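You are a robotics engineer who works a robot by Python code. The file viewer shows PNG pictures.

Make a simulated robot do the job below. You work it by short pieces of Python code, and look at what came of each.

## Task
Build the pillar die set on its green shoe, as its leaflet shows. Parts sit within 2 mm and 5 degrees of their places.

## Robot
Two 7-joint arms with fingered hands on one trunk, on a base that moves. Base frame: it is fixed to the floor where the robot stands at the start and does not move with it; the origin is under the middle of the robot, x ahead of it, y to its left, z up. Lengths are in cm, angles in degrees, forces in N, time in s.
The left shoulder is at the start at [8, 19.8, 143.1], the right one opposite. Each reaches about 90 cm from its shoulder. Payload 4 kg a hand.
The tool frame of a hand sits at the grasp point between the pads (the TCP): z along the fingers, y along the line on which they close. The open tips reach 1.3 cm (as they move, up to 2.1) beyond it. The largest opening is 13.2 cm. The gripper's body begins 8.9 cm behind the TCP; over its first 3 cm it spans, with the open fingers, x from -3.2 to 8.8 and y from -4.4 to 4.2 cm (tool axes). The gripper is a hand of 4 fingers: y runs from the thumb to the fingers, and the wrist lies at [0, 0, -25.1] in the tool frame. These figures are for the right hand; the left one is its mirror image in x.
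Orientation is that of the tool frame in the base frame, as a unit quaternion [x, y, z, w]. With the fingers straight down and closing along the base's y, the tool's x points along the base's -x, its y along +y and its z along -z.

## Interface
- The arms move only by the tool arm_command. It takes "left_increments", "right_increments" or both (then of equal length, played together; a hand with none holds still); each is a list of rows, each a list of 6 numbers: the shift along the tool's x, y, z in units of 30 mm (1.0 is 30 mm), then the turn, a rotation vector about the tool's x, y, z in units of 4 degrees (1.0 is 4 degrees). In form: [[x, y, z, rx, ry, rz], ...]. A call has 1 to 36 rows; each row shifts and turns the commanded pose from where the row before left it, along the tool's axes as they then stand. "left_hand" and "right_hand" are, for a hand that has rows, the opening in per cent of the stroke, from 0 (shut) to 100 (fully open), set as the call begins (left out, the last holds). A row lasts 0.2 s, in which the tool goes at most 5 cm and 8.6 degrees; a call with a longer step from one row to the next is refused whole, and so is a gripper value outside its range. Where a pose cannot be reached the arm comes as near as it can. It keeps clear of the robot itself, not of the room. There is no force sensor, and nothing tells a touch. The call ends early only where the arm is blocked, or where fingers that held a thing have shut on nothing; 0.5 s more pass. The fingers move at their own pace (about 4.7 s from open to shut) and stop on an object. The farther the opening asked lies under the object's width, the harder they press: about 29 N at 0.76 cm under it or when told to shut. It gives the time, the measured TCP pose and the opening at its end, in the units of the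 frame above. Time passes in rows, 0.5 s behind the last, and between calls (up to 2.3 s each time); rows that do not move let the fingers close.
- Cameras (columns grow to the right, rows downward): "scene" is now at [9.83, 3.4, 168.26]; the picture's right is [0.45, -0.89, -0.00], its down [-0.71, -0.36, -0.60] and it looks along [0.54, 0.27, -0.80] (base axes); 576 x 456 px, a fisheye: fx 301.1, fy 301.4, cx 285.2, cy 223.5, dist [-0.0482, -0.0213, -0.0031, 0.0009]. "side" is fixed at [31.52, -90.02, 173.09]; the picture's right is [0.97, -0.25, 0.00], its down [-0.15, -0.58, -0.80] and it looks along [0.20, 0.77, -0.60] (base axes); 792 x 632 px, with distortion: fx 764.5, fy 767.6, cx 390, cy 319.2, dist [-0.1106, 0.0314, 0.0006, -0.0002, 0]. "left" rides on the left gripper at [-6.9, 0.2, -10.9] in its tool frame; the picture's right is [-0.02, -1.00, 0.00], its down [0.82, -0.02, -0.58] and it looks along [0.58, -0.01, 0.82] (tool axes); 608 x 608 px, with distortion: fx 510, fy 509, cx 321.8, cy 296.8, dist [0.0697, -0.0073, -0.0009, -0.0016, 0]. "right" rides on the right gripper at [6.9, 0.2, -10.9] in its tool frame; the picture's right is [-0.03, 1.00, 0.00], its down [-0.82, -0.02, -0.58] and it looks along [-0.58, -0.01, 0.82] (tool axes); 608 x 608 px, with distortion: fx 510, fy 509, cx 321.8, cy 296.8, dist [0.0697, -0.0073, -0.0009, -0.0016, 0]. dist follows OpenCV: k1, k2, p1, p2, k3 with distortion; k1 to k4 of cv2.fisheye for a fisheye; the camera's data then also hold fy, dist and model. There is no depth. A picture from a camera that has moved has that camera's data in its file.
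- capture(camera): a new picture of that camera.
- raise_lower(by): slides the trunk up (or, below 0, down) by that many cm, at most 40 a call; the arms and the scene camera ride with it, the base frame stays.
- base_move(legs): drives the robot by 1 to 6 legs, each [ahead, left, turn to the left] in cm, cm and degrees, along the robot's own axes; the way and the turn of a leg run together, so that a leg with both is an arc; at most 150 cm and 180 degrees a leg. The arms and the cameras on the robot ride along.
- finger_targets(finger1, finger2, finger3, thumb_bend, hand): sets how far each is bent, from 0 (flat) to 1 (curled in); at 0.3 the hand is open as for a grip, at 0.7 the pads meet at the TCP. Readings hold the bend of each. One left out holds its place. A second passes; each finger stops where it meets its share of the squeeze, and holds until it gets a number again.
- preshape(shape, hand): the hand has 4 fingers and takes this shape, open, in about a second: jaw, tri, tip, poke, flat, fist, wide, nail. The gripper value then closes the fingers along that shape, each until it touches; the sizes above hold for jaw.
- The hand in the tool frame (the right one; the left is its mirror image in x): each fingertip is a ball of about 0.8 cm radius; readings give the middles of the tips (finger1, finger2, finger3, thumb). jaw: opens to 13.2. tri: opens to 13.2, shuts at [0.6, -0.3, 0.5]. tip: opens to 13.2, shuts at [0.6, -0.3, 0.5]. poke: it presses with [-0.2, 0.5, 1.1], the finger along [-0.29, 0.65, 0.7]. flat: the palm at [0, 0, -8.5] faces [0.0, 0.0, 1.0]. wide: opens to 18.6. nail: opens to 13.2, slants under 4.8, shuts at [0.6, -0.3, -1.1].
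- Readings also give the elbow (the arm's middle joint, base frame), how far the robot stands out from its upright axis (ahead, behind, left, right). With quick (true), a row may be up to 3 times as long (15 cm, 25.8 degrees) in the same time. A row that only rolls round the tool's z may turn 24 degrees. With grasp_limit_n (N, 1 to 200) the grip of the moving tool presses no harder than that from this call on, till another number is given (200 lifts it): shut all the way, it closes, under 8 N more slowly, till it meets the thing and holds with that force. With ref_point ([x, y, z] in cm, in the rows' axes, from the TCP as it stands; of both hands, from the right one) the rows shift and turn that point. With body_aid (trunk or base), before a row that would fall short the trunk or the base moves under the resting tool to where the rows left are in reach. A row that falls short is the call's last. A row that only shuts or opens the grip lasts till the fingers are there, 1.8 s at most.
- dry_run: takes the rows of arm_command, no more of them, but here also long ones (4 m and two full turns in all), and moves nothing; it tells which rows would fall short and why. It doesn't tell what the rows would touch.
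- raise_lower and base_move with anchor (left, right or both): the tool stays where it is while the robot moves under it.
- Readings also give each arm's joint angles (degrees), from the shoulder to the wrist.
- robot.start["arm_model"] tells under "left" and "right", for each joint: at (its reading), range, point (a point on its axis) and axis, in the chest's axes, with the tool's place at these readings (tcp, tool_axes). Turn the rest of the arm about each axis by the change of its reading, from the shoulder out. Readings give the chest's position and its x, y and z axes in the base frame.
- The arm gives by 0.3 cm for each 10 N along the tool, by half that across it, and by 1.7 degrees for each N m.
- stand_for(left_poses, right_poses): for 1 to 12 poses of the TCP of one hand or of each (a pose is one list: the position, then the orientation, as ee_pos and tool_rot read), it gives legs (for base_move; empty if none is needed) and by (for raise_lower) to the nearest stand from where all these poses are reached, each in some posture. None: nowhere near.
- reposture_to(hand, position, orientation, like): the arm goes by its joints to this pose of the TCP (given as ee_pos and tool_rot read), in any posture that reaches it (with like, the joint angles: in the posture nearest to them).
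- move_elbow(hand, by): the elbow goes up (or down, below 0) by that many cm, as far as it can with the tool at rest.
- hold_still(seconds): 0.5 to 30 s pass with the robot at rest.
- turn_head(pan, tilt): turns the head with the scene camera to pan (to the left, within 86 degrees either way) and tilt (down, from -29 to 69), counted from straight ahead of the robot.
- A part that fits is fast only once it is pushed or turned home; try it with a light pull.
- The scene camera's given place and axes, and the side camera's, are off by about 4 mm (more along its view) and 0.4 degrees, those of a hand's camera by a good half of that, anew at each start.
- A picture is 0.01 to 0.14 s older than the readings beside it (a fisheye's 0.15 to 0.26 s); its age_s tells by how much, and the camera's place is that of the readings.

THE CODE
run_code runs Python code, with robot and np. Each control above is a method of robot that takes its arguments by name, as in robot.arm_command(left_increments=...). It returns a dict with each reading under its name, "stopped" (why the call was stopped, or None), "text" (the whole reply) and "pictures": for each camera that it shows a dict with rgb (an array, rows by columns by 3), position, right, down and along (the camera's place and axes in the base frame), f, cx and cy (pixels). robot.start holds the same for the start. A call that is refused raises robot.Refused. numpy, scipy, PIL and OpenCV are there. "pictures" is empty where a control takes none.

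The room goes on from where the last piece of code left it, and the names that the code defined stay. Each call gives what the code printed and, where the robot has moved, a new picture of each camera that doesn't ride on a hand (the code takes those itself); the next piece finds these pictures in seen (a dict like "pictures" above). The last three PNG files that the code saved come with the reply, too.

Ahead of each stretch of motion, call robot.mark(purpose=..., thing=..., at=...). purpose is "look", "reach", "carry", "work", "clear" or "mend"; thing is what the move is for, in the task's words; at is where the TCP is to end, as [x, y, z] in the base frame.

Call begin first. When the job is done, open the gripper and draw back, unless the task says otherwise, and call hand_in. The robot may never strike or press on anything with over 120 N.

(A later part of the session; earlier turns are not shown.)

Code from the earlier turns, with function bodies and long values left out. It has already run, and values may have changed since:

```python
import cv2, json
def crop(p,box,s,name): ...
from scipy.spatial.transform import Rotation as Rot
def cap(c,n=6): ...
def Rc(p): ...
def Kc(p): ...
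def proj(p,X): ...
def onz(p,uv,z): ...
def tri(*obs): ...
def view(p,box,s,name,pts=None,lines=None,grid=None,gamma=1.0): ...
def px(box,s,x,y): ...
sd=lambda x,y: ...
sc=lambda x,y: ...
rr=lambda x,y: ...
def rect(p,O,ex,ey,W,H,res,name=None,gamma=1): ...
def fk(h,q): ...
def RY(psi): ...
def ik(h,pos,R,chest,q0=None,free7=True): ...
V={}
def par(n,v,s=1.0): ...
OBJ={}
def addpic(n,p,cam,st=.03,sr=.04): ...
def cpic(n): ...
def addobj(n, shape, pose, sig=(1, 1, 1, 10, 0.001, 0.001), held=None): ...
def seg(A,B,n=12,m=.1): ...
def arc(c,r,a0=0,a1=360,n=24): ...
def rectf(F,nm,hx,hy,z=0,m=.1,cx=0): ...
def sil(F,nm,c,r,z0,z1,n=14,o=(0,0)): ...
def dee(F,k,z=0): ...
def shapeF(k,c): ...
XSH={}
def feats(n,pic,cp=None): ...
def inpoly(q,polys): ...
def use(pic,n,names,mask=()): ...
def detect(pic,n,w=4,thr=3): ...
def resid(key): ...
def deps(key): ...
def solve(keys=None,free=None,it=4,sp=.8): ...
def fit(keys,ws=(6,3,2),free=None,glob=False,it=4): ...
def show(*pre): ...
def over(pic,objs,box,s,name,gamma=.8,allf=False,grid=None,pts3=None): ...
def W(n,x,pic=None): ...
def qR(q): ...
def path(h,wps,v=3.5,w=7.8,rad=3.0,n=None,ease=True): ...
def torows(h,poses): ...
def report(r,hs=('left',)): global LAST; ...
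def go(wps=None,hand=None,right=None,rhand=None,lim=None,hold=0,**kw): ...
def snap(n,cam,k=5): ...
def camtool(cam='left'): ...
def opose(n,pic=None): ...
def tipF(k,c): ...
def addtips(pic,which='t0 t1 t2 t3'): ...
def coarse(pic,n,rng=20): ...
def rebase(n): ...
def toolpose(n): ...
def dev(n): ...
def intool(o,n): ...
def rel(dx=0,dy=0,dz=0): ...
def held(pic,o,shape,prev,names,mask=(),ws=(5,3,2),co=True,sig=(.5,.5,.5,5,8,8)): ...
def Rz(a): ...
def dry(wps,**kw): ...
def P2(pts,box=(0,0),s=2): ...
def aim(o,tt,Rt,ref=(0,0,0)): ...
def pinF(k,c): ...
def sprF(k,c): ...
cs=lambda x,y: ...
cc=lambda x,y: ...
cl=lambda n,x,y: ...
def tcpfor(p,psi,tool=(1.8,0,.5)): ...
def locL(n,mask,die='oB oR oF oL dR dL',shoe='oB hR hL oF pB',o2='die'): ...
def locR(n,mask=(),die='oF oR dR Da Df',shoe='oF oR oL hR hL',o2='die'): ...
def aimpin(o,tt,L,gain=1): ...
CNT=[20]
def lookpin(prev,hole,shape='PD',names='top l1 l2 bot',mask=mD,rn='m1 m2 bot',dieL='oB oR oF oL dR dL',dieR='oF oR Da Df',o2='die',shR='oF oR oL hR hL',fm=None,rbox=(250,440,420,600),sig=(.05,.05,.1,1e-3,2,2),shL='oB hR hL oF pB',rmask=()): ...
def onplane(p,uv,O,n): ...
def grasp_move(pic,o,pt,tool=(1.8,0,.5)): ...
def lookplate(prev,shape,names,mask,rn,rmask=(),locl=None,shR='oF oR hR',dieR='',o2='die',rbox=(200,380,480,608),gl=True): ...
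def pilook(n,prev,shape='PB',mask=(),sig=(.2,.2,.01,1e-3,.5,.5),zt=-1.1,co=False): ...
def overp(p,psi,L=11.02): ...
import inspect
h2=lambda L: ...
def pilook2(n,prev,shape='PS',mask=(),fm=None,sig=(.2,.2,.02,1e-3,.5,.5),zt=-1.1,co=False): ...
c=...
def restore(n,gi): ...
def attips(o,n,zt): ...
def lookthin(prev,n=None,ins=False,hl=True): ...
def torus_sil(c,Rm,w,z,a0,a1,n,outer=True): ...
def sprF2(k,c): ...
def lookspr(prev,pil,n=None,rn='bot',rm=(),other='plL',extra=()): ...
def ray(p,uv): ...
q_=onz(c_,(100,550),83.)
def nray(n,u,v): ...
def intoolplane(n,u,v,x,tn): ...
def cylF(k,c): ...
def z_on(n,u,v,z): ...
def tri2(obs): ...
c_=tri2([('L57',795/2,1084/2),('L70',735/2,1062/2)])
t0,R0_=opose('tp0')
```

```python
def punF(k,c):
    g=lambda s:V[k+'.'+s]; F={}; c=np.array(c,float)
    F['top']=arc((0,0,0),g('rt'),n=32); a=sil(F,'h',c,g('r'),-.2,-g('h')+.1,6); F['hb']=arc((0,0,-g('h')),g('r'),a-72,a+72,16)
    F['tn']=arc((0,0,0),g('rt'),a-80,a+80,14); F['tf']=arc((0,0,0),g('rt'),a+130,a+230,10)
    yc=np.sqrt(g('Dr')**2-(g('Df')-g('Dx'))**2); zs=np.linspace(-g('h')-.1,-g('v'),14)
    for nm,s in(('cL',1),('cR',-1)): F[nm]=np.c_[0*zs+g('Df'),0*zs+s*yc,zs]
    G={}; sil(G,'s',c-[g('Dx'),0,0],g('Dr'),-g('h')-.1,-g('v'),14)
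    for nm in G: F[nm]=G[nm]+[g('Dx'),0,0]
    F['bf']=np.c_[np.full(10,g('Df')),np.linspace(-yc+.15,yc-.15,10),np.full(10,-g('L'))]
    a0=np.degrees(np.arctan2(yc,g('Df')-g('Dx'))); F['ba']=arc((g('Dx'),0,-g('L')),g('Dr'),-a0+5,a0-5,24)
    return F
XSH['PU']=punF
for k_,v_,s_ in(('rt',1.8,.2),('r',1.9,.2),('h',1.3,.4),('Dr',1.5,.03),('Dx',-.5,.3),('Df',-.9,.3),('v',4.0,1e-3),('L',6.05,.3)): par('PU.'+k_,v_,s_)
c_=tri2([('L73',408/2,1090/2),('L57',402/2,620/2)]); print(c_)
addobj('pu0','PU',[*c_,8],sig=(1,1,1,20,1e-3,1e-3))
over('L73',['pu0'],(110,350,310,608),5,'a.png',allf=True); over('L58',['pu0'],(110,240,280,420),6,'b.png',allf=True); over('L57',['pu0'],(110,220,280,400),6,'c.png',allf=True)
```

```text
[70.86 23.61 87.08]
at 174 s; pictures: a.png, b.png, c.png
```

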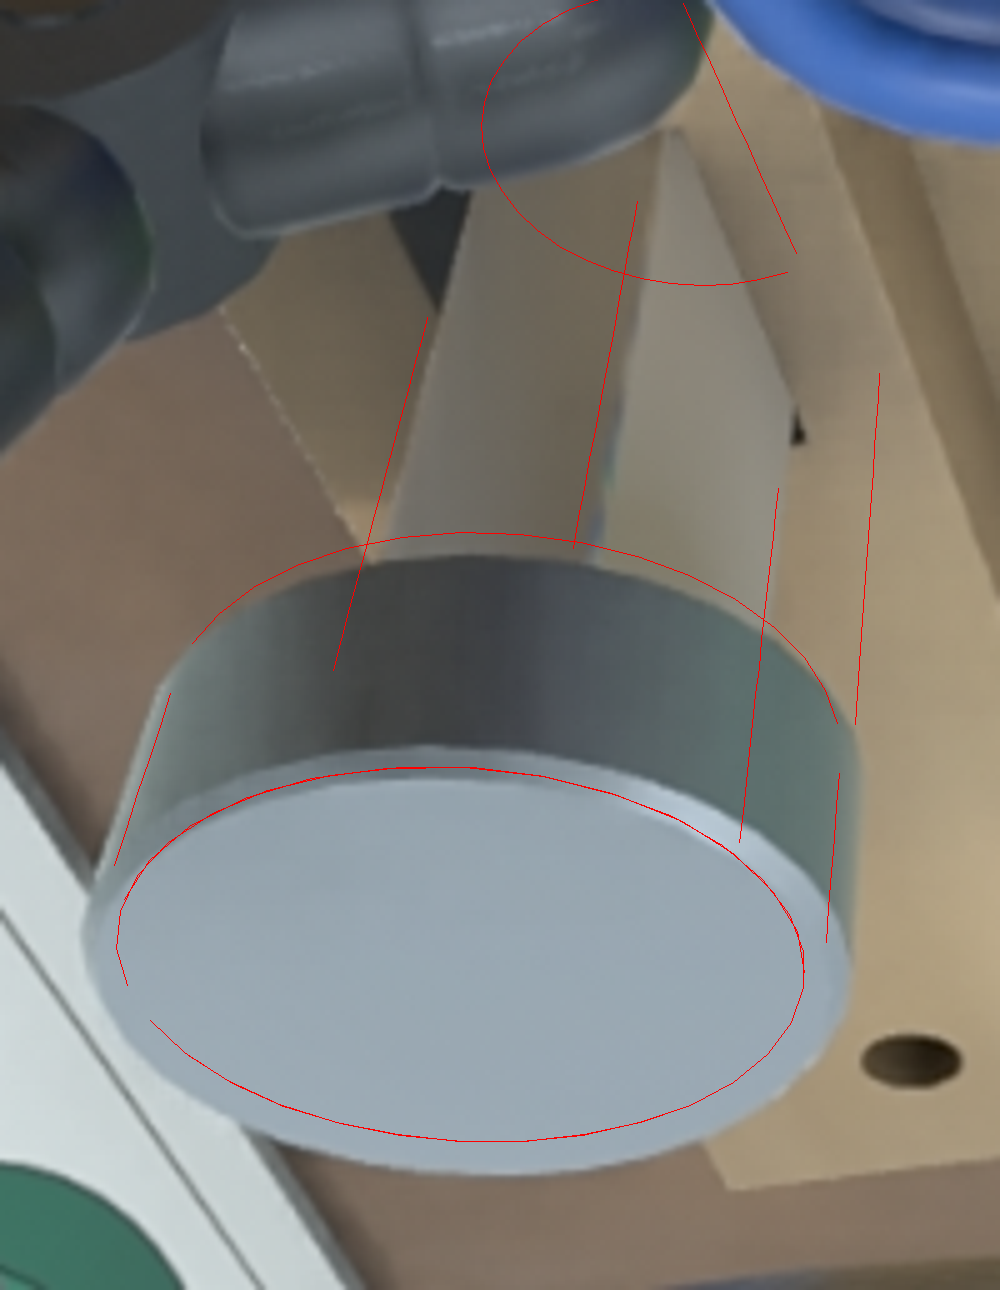

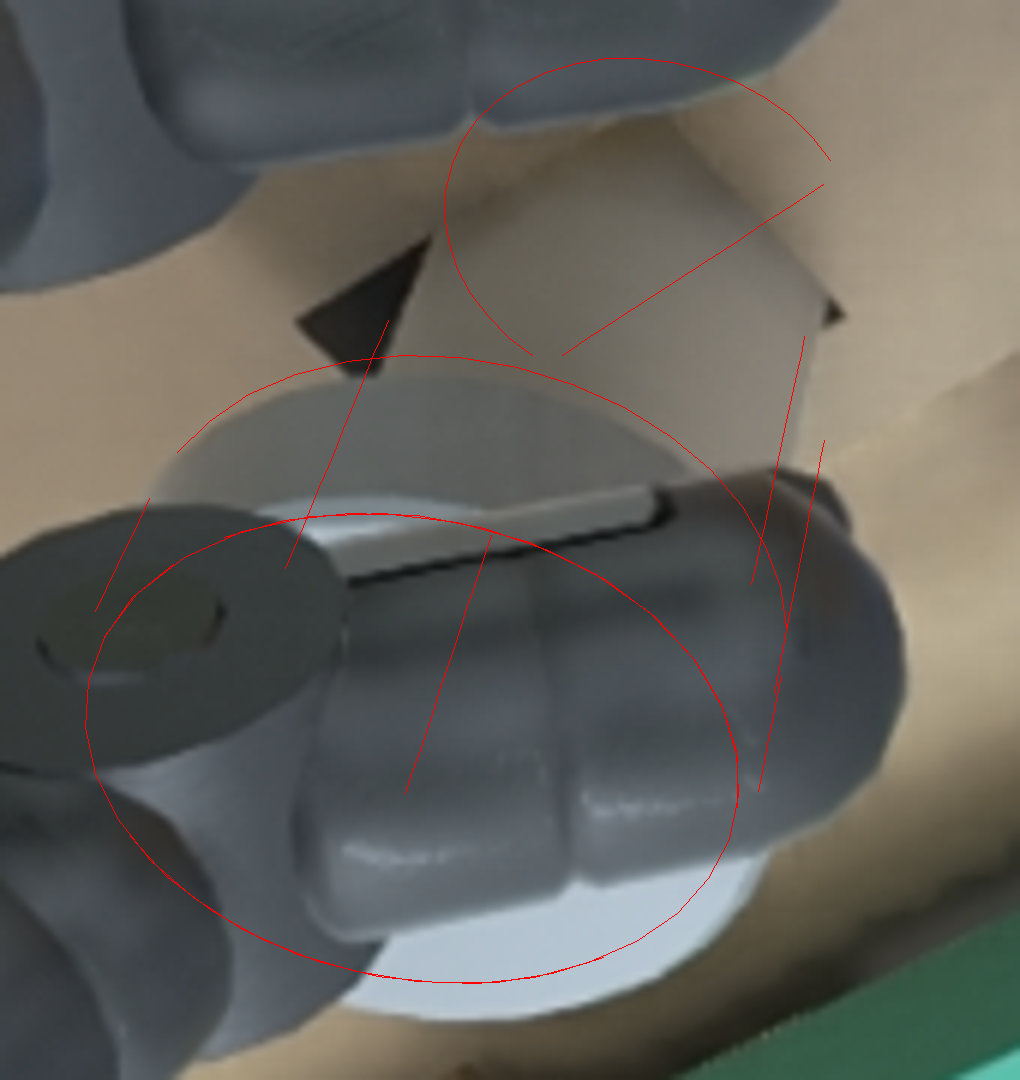

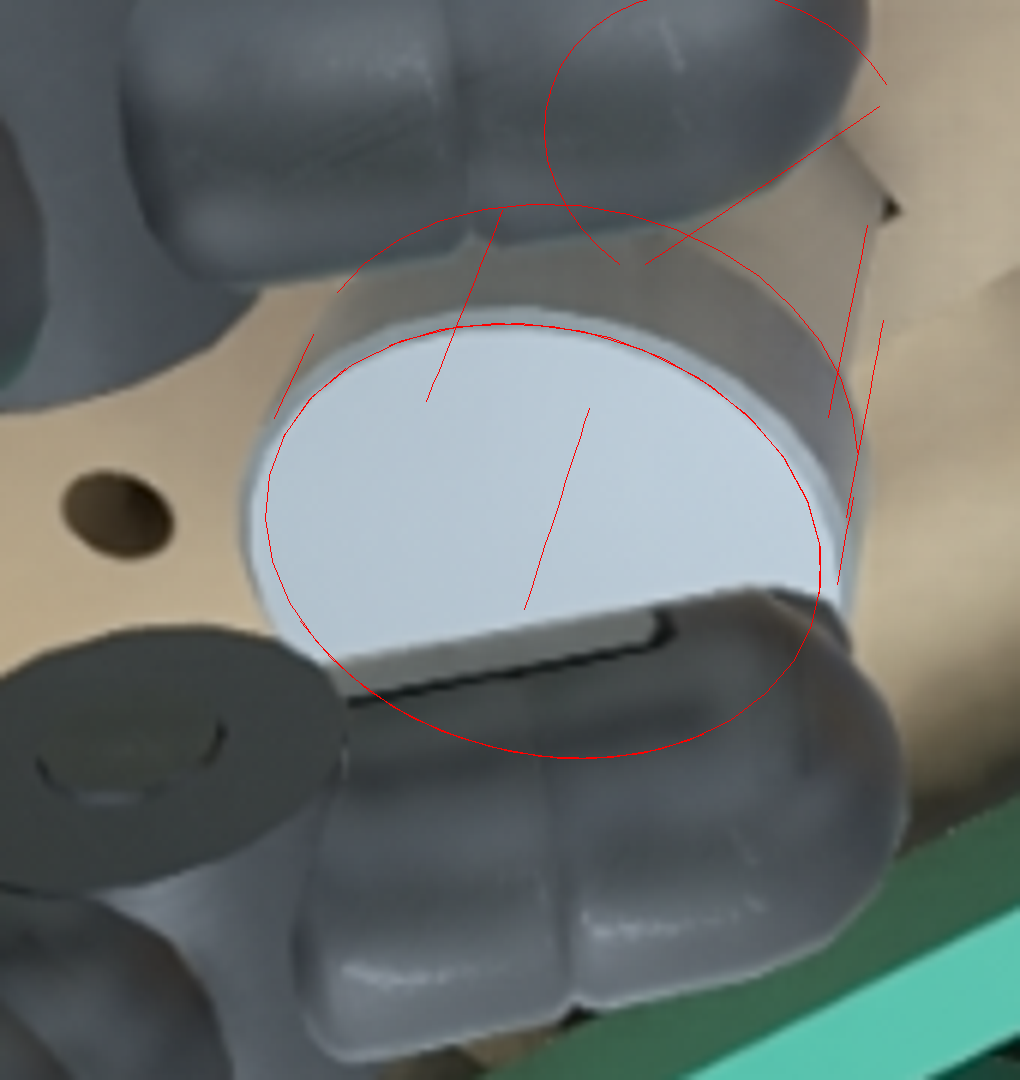

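```python
V['PU.rt']=1.9; V['PU.r']=2.0; V['PU.h']=1.2; V['pu0.z']=87.15
fm57=[P2([(0,630),(320,620),(750,570),(860,610),(920,800),(860,960),(0,1080)],(110,220),6),P2([(0,0),(890,0),(840,150),(700,245),(280,300),(0,430)],(110,220),6)]
fm58=[P2([(0,520),(250,490),(330,530),(780,450),(870,520),(920,680),(800,860),(380,950),(200,1080),(0,1080)],(110,240),6),P2([(0,0),(850,0),(700,120),(260,190),(0,310)],(110,240),6)]
fm73=[P2([(0,0),(720,0),(670,140),(250,260),(0,460)],(110,350),5)]
use('L73','pu0','tn tf h1 h2 hb',fm73); use('L57','pu0','top h1 h2 hb',fm57); use('L58','pu0','tn tf hb',fm58); use('L75','pu0','tn tf h1 h2 hb')
ks=[(n,'pu0') for n in('L73','L57','L58')]
fit(ks,(6,4,2),['pu0','PU']); show('pu0'); show('PU')
hm73=[P2([(80,900),(160,670),(360,550),(600,550),(780,620),(870,750),(870,1200),(80,1200)],(110,350),5)]
OBJ['pu0s']=OBJ['pu0']
V['pu0.a']=8; V['PU.Dx']=-.6; V['PU.Df']=-.97
over('L73',['pu0'],(110,350,310,608),5,'a.png',allf=True); over('L58',['pu0'],(110,240,280,420),6,'b.png',allf=True); over('L69',['pu0'],(160,450,320,608),6,'c.png',allf=True); del OBJ['pu0s']
for n,pts in(('L58',P2([(297,322),(845,315),(432,237),(345,372)],(110,240),6)),('L73',P2([(805,441),(680,128),(390,212),(437,315)],(110,350),5)),('L68',[(411/2,995/2),(572/2,1060/2),(443/2,1030/2)])):
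    print(n,[z_on(n,u,v,82.65).round(2) for u,v in pts])
print('punch in plate frame',R0_.T@(W('pu0',[0,0,0])-t0))
```

```text
('L73', 'pu0') 51 med 0.19 out 6
('L57', 'pu0') 36 med 0.26 out 2
('L58', 'pu0') 16 med 0.32 out 1
pu0 x=70.809(0.00) y=23.597(0.01) z=87.224(0.01) a=1.727(5.28) i=0.000(0.00) j=0.000(0.00)
PU rt=1.896(0.01) r=1.986(0.01) h=1.220(0.01) Dr=1.500(0.03) Dx=-0.500(0.30) Df=-0.900(0.30) v=4.000(0.00) L=6.050(0.30)
L58 [array([71.64, 25.23, 82.65]), array([69.94, 21.92, 82.65]), array([71.78, 24.  , 82.65]), array([71.15, 25.21, 82.65])]
L73 [array([69.61, 24.99, 82.65]), array([69.9 , 21.88, 82.65]), array([71.92, 22.4 , 82.65]), array([71.86, 23.4 , 82.65])]
L68 [array([71.91, 22.05, 82.65]), array([69.56, 24.95, 82.65]), array([71.71, 23.28, 82.65])]
punch in plate frame [-9.48  2.85  3.85]
at 174 s; pictures: a.png, b.png, c.png
```

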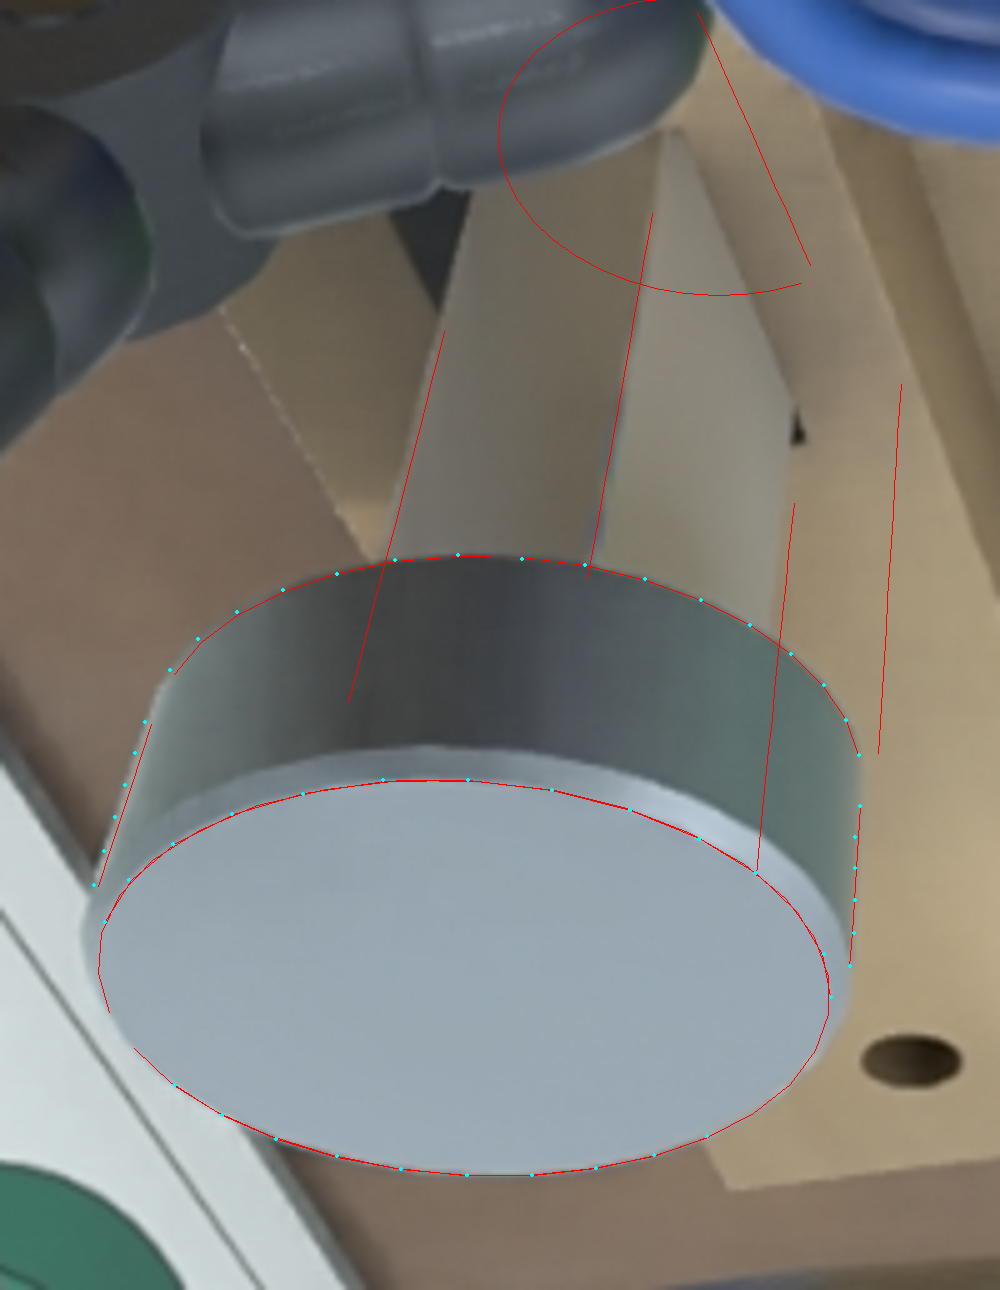

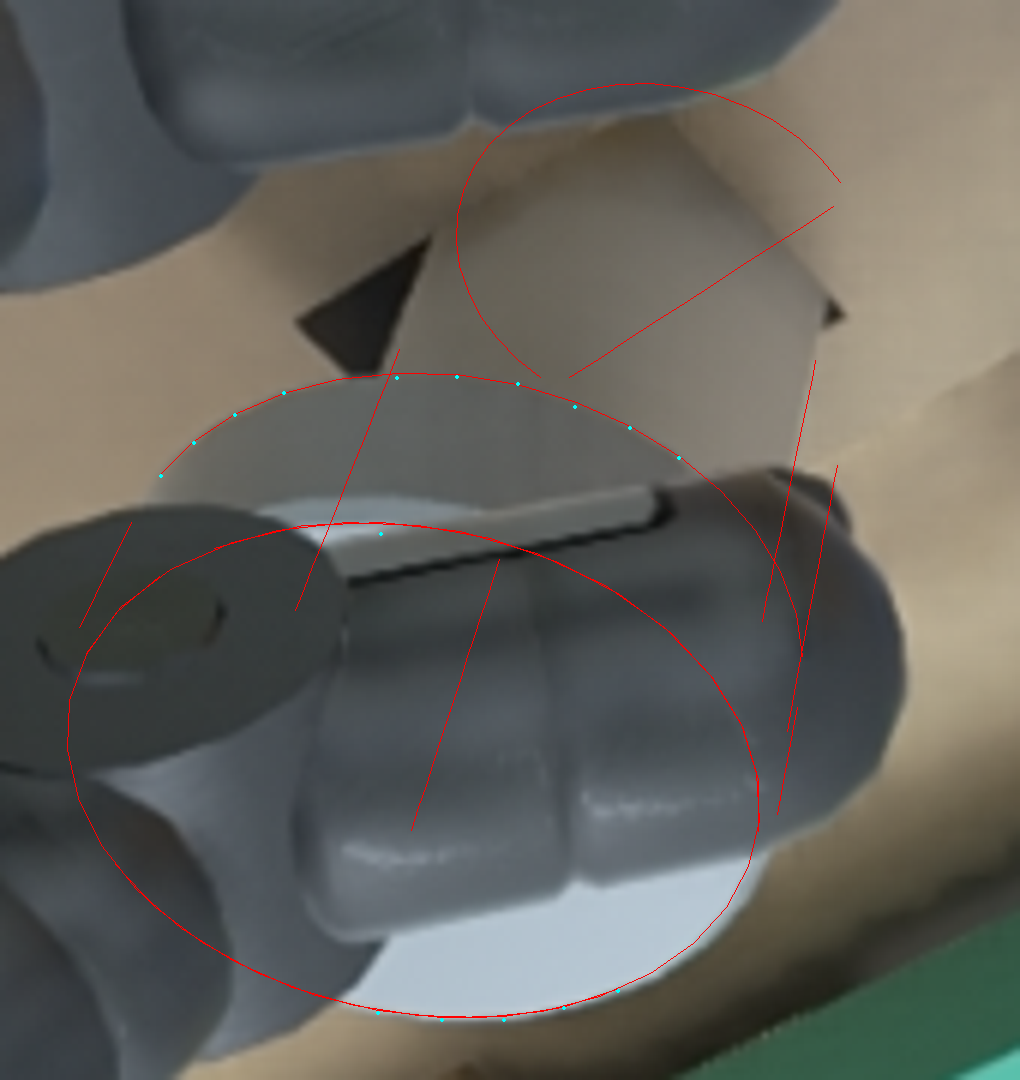

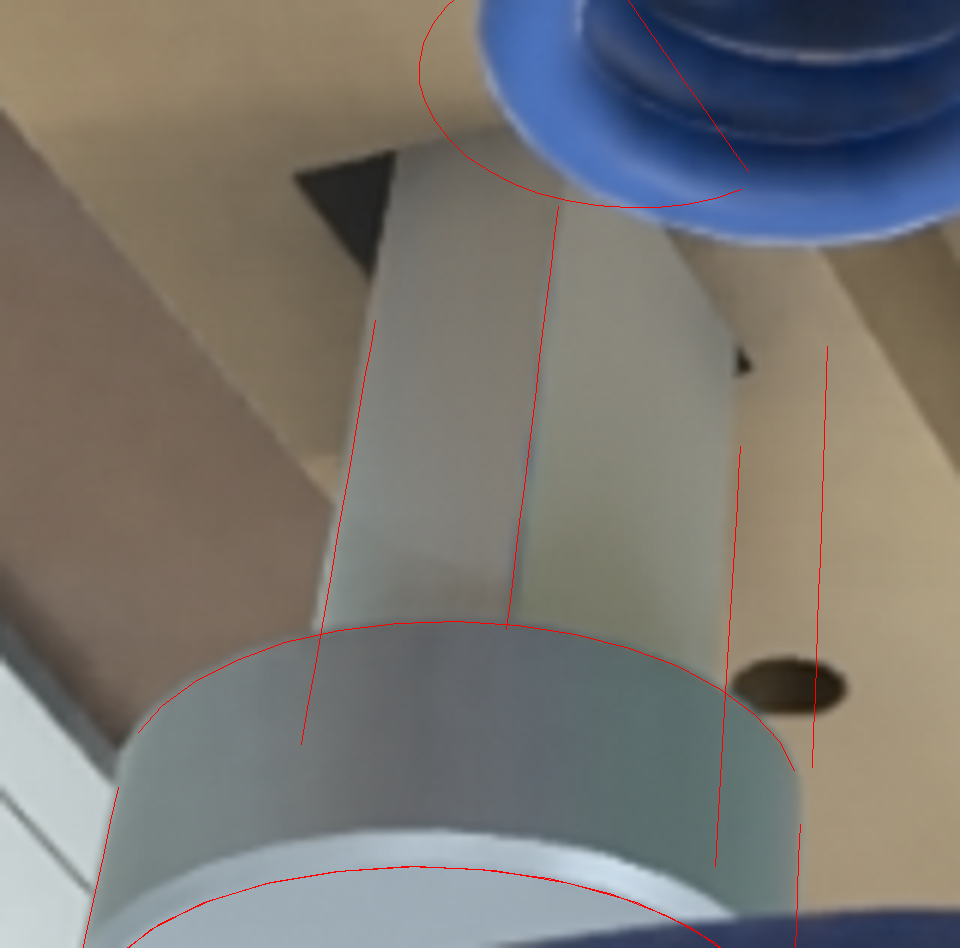

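```python
addobj('spL','SP',[46.9,11.65,86.97,0,0,0],sig=(.1,.1,.05,1e-3,.1,.1))
psiP=V['tp0.a']-270
tg=tcpfor(W('tp0',[0,0,0]),psiP,(-.2,.12,1.7))+np.array([.1,.4,.05])
wp=[rel(0,0,9),([57,21.5,93.5],-82),(tg+[0,0,6],psiP),(tg,psiP)]
print(dry(wp,v=3,rad=1.6))
robot.mark(purpose='clear',thing='second spring',at=list(rel(0,0,9)[0]))
r=go([rel(0,0,-.04)],hand=22,hold=2)
robot.mark(purpose='reach',thing='top plate',at=list(tg-[0,0,3.5]))
r=go(wp,hand=45,v=3,rad=1.6)
CNT[0]+=1; n=f'L{CNT[0]}'; snap(n,'left')
over(n,['tp0','pu0','ring'],(0,0,608,608),2,'a.png',allf=True)
```

```text
True
rows 3
left t 175.6 pos [47.17 11.66 84.89] meas-cmd [ 0.07 -0.47  0.12] rot [ 0.2  -0.01  0.04] gap 2.8 stop None
   q [-18.0, -39.6, 45.5, 93.9, 40.4, -119.9, 73.8] chest [13.86, 0.03, 137.6] tips [[-1.84, 2.19, -0.96], [1.8, 2.14, -1.09], [1.83, -2.37, -1.01], [-2.01, -2.34, -1.07]]
rows 14
left t 178.9 pos [61.12 25.53 85.06] meas-cmd [ 0.08 -0.51 -0.06] rot [0.08 0.09 0.11] gap 5.93 stop None
   q [8.4, -6.4, 34.1, 73.7, 45.0, -126.8, 42.8] chest [13.95, -0.0, 137.85] tips [[-1.83, 3.77, -0.25], [1.78, 3.75, -0.36], [1.75, -3.77, -0.36], [-1.89, -3.86, -0.39]]
L80 cam in tool [ -6.94   0.36 -10.97] [-0.028  -0.9996 -0.002   0.8163 -0.0218 -0.5771  0.5769 -0.0178  0.8166]
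at 179 s; pictures: scene, side, a.png
```

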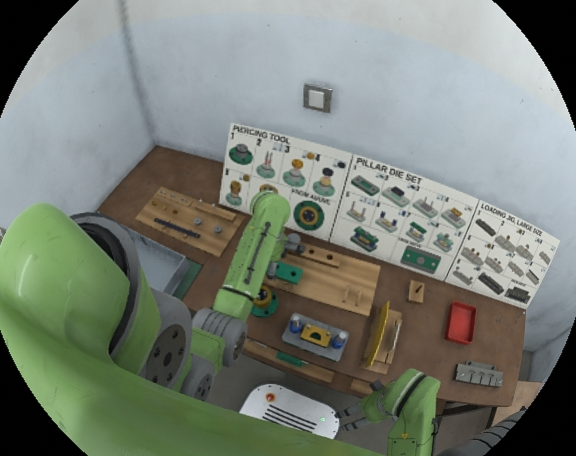

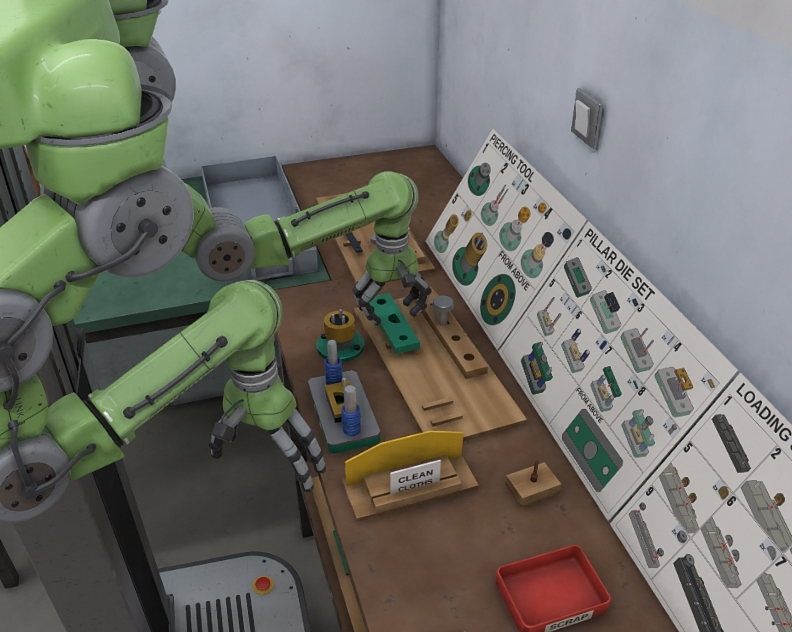

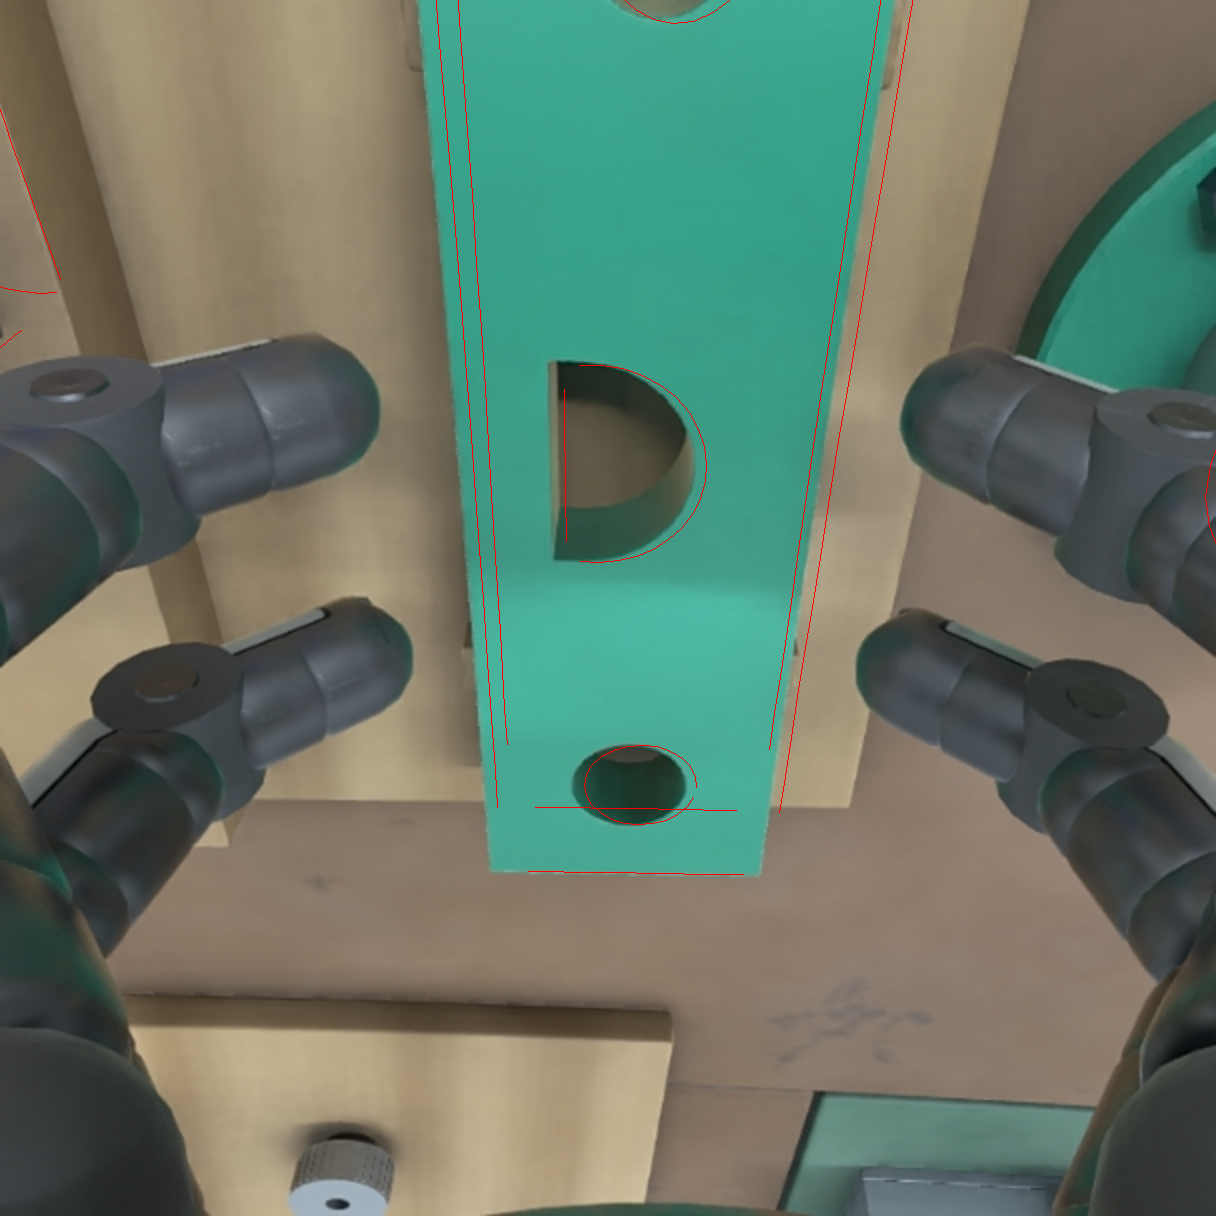

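```python
use('L80','tp0','oF oB oR hR hL Da Df'); fit([('L80','tp0')],(9,5,3,2),['L80']); dev('L80'); ti,Ri=intool('tp0','L80'); print(ti,np.degrees(Rot.from_matrix(Ri).as_euler('zyx')))
print({k:round(float(v),3) for k,v in V.items() if k.split('.')[0] in('SH','TP','G','g') or '.' not in k})
over('L80',['tp0'],(180,0,480,460),3,'b.png')
print('DIP',intoolplane('L80',167/2,682/2,.8,'L80'),intoolplane('L80',69/2,384/2,-2.8,'L80'))
w=grasp_move('L80','tp0',(0,0,0),(-.2,.1,-1.62))
r=go([w],v=1.0)
CNT[0]+=1; n=f'L{CNT[0]}'; snap(n,'left')
use(n,'tp0','oF oB oR hR Da Df',[h2([(0,330),(400,330),(430,720),(0,900)]),h2([(880,330),(1216,330),(1216,900),(840,720)])]); fit([(n,'tp0')],(9,5,3,2),[n]); dev(n); ti,Ri=intool('tp0',n); print(ti,np.degrees(Rot.from_matrix(Ri).as_euler('zyx')))
over(n,['tp0'],(0,0,608,608),2,'a.png')
```

```text
('L80', 'tp0') 97 med 0.25 out 2
L80 true-cmd [ 0.03 -0.51 -0.06] [-0.    0.12  0.37]
[-0.08  0.01  1.69] [ 89.63   0.01 179.88]
{'SH.hx': 4.515, 'SH.hy': 8.535, 'SH.px': 2.242, 'SH.py': 3.837, 'SH.rL': 0.814, 'SH.rR': 0.958, 'SH.rd': 0.4, 'SH.d': 0.481, 'TP.hx': 2.508, 'TP.hy': 8.521, 'TP.h': 1.6, 'TP.rL': 0.828, 'TP.rR': 0.98, 'TP.Dr': 1.544, 'TP.Dx': -0.811, 'TP.Df': -1.24}
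DIP [ 0.8   5.28 -1.96] [-2.8   5.25 -2.03]
rows 4
left t 180.1 pos [60.96 25.71 81.79] meas-cmd [ 0.03 -0.44 -0.02] rot [-0.01  0.16  0.2 ] gap 5.93 stop None
   q [8.8, -4.8, 29.4, 71.7, 40.3, -118.9, 37.8] chest [13.95, -0.0, 137.85] tips [[-1.83, 3.77, -0.25], [1.78, 3.75, -0.36], [1.75, -3.77, -0.36], [-1.89, -3.86, -0.39]]
L81 cam in tool [ -6.89   0.06 -10.81] [-0.0255 -0.9997 -0.0018  0.8161 -0.0198 -0.5776  0.5774 -0.0163  0.8163]
('L81', 'tp0') 84 med 0.24 out 2
L81 true-cmd [-0.07 -0.4  -0.13] [-0.    0.14  0.35]
[-0.33  0.18 -1.69] [ 89.65   0.01 179.86]
at 180 s; pictures: scene, side, b.png, a.png
```

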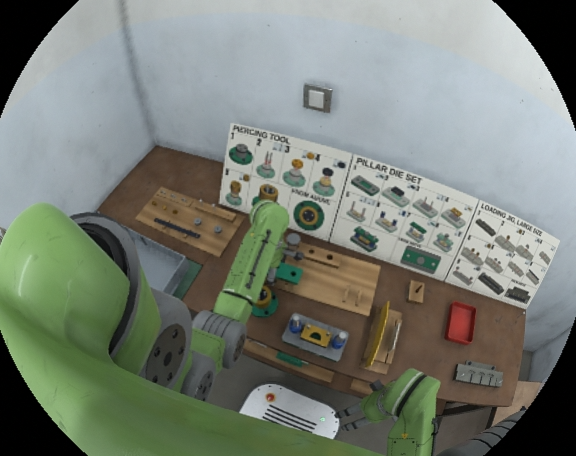

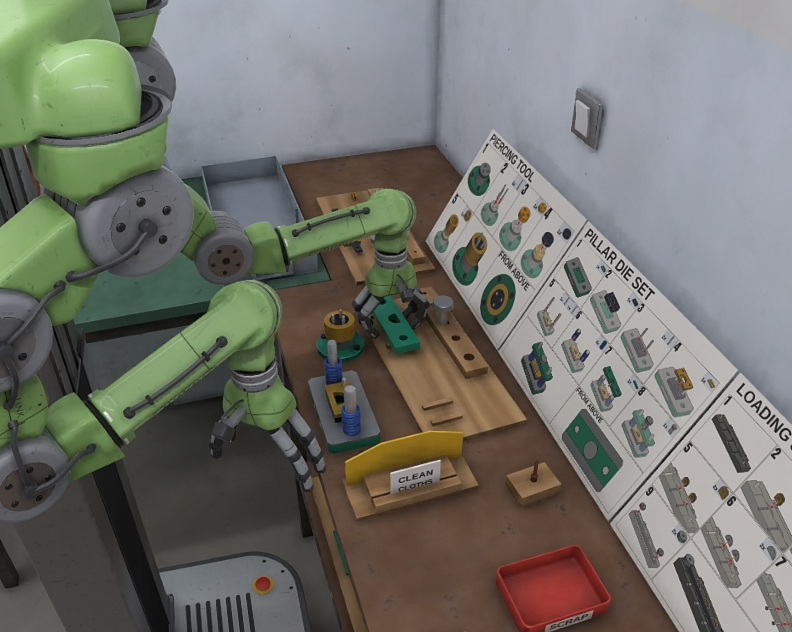

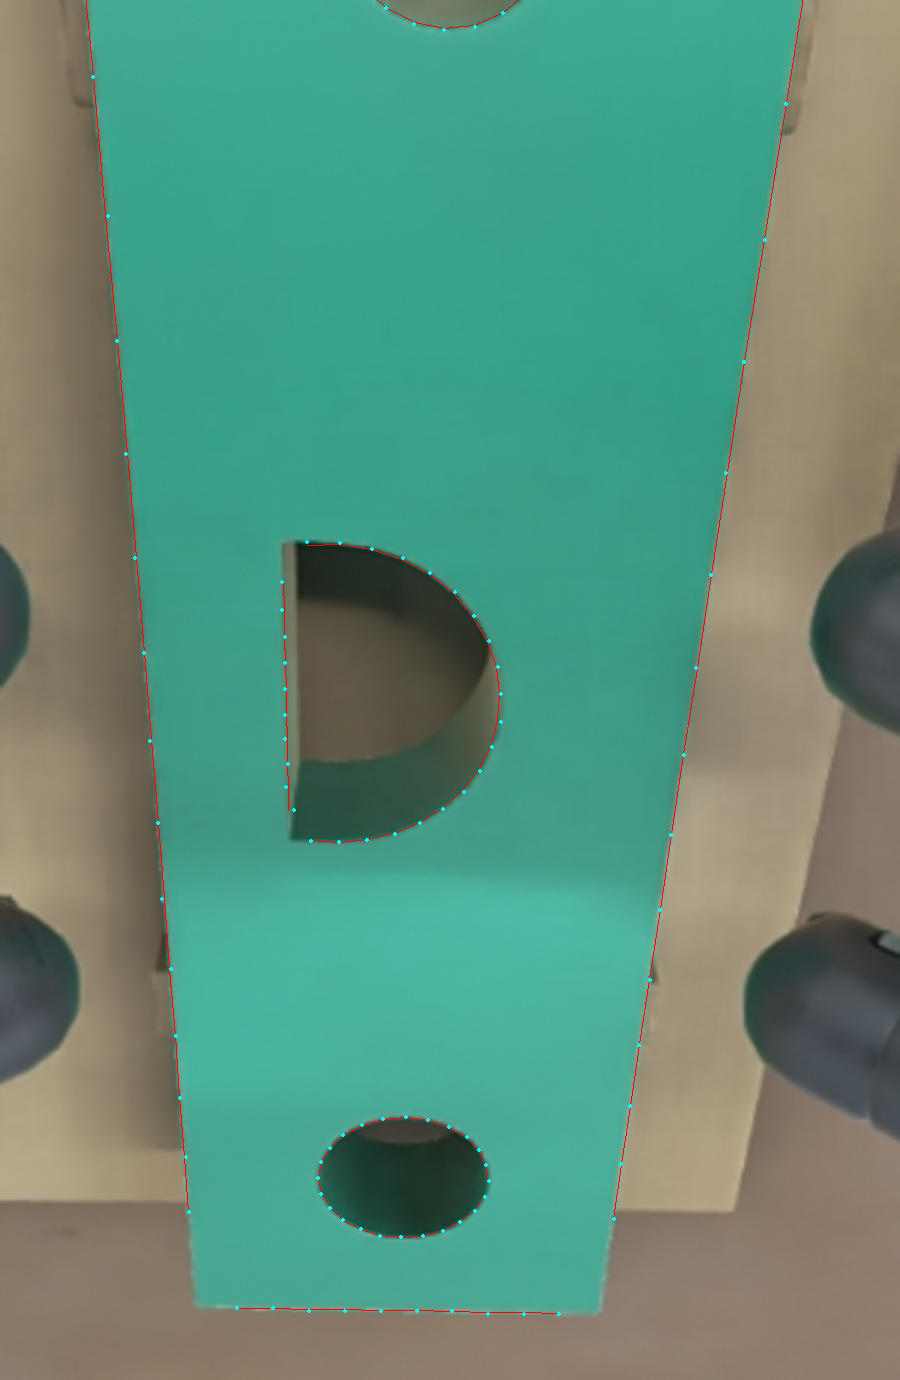

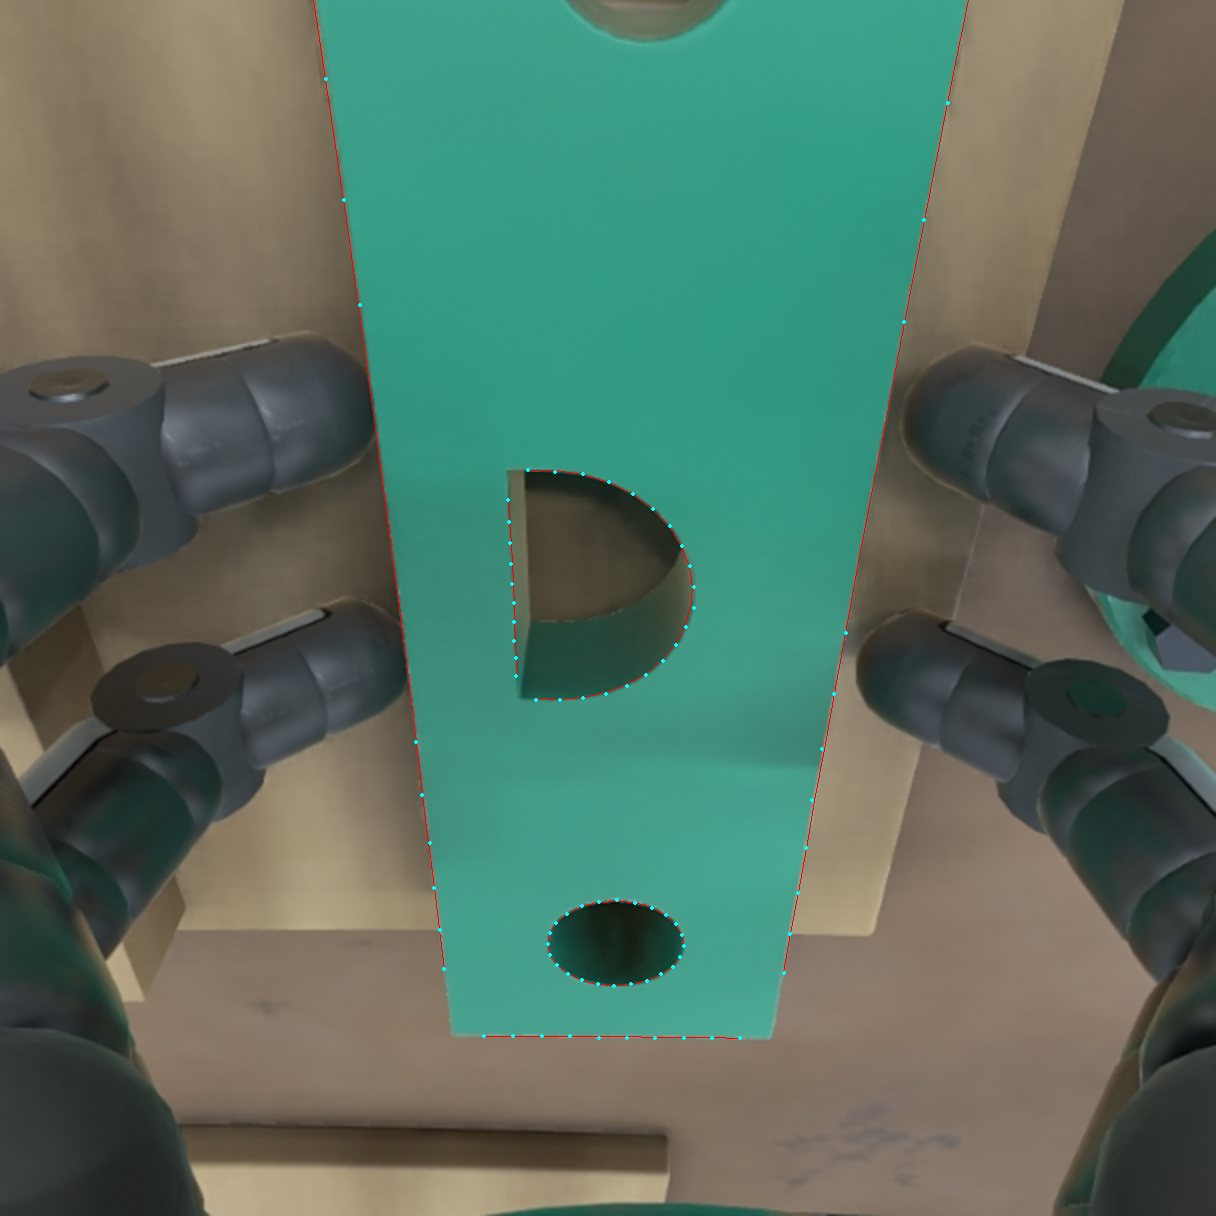

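```python
w=grasp_move(n,'tp0',(0,0,0),(-.05,.06,-2.0))
r=go([w],hand=40,v=.25)
r=go([],hand=0,lim=200,hold=4)
robot.mark(purpose='carry',thing='top plate',at=[47.15,5.45,86.6])
CNT[0]+=1; n=f'L{CNT[0]}'; snap(n,'left')
mPF=[h2([(0,340),(440,340),(450,770),(0,900)]),h2([(840,340),(1216,340),(1216,900),(810,790)])]
use(n,'tp0','oF oB oR hR hL Da Df',mPF); fit([(n,'tp0')],(9,5,3,2),[n]); dev(n); ti,Ri=intool('tp0',n); print(ti,np.degrees(Rot.from_matrix(Ri).as_euler('zyx')))
addobj(f'h{CNT[0]}','TP',[V['tp0.'+k] for k in 'xyzaij'],held=n); o=f'h{CNT[0]}'
r=go([rel(0,0,1.0)],v=.22)
CNT[0]+=1; n=f'L{CNT[0]}'; snap(n,'left'); held(n,f'h{CNT[0]}','TP',o,'oF oB oR hR hL Da Df',mPF,co=False,ws=(9,5,3,2)); o=f'h{CNT[0]}'; ti,Ri=intool(o,n); print(ti,np.degrees(Rot.from_matrix(Ri).as_euler('zyx')))
over(n,[o],(0,0,608,608),2,'a.png')
```

```text
rows 2
left t 181.0 pos [60.96 25.45 81.4 ] meas-cmd [-0.12 -0.44 -0.1 ] rot [-0.01  0.16  0.2 ] gap 5.48 stop None
   q [8.4, -4.6, 29.0, 71.4, 39.7, -118.0, 37.6] chest [13.91, 0.1, 137.68] tips [[-1.83, 2.95, -0.69], [1.8, 3.14, -0.58], [1.74, -3.06, -0.73], [-1.87, -3.05, -0.6]]
rows 5
left t 182.1 pos [60.94 25.45 81.35] meas-cmd [-0.14 -0.44 -0.15] rot [-0.01  0.16  0.11] gap 5.23 stop None
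   q [8.4, -4.6, 28.9, 71.4, 39.6, -117.9, 37.5] chest [13.91, 0.1, 137.68] tips [[-1.83, 2.95, -0.69], [1.85, 3.04, -0.69], [1.82, -2.87, -0.58], [-1.87, -2.98, -0.47]]
L82 cam in tool [ -6.85   0.31 -10.9 ] [-0.0266 -0.9996 -0.0008  0.8158 -0.0213 -0.578   0.5778 -0.016   0.816 ]
('L82', 'tp0') 89 med 0.27 out 7
L82 true-cmd [-0.07 -0.38 -0.22] [-0.    0.07  0.5 ]
[-0.06  0.07 -2.09] [ 89.5    0.01 179.93]
rows 7
left t 184.6 pos [60.94 25.6  82.43] meas-cmd [-0.14 -0.29 -0.07] rot [-0.02  0.32  0.27] gap 5.24 stop None
   q [8.4, -5.8, 30.8, 72.4, 41.2, -120.6, 39.0] chest [13.95, 0.15, 137.68] tips [[-1.77, 2.96, -0.75], [1.85, 3.04, -0.69], [1.82, -2.87, -0.58], [-1.82, -2.98, -0.53]]
L83 cam in tool [ -6.95   0.   -10.81] [-0.0229 -0.9997  0.002   0.8152 -0.0199 -0.5789  0.5788 -0.0116  0.8154]
('L83', 'h83') 88 med 0.26 out 4
h83 x=60.836(0.00) y=25.515(0.01) z=84.361(0.01) a=-174.720(0.04) i=0.447(0.08) j=-0.250(0.28)
in tool [-0.04  0.02 -2.03]
[-0.04  0.02 -2.03] [ 89.11  -0.3  179.61]
at 185 s; pictures: scene, side, a.png
```

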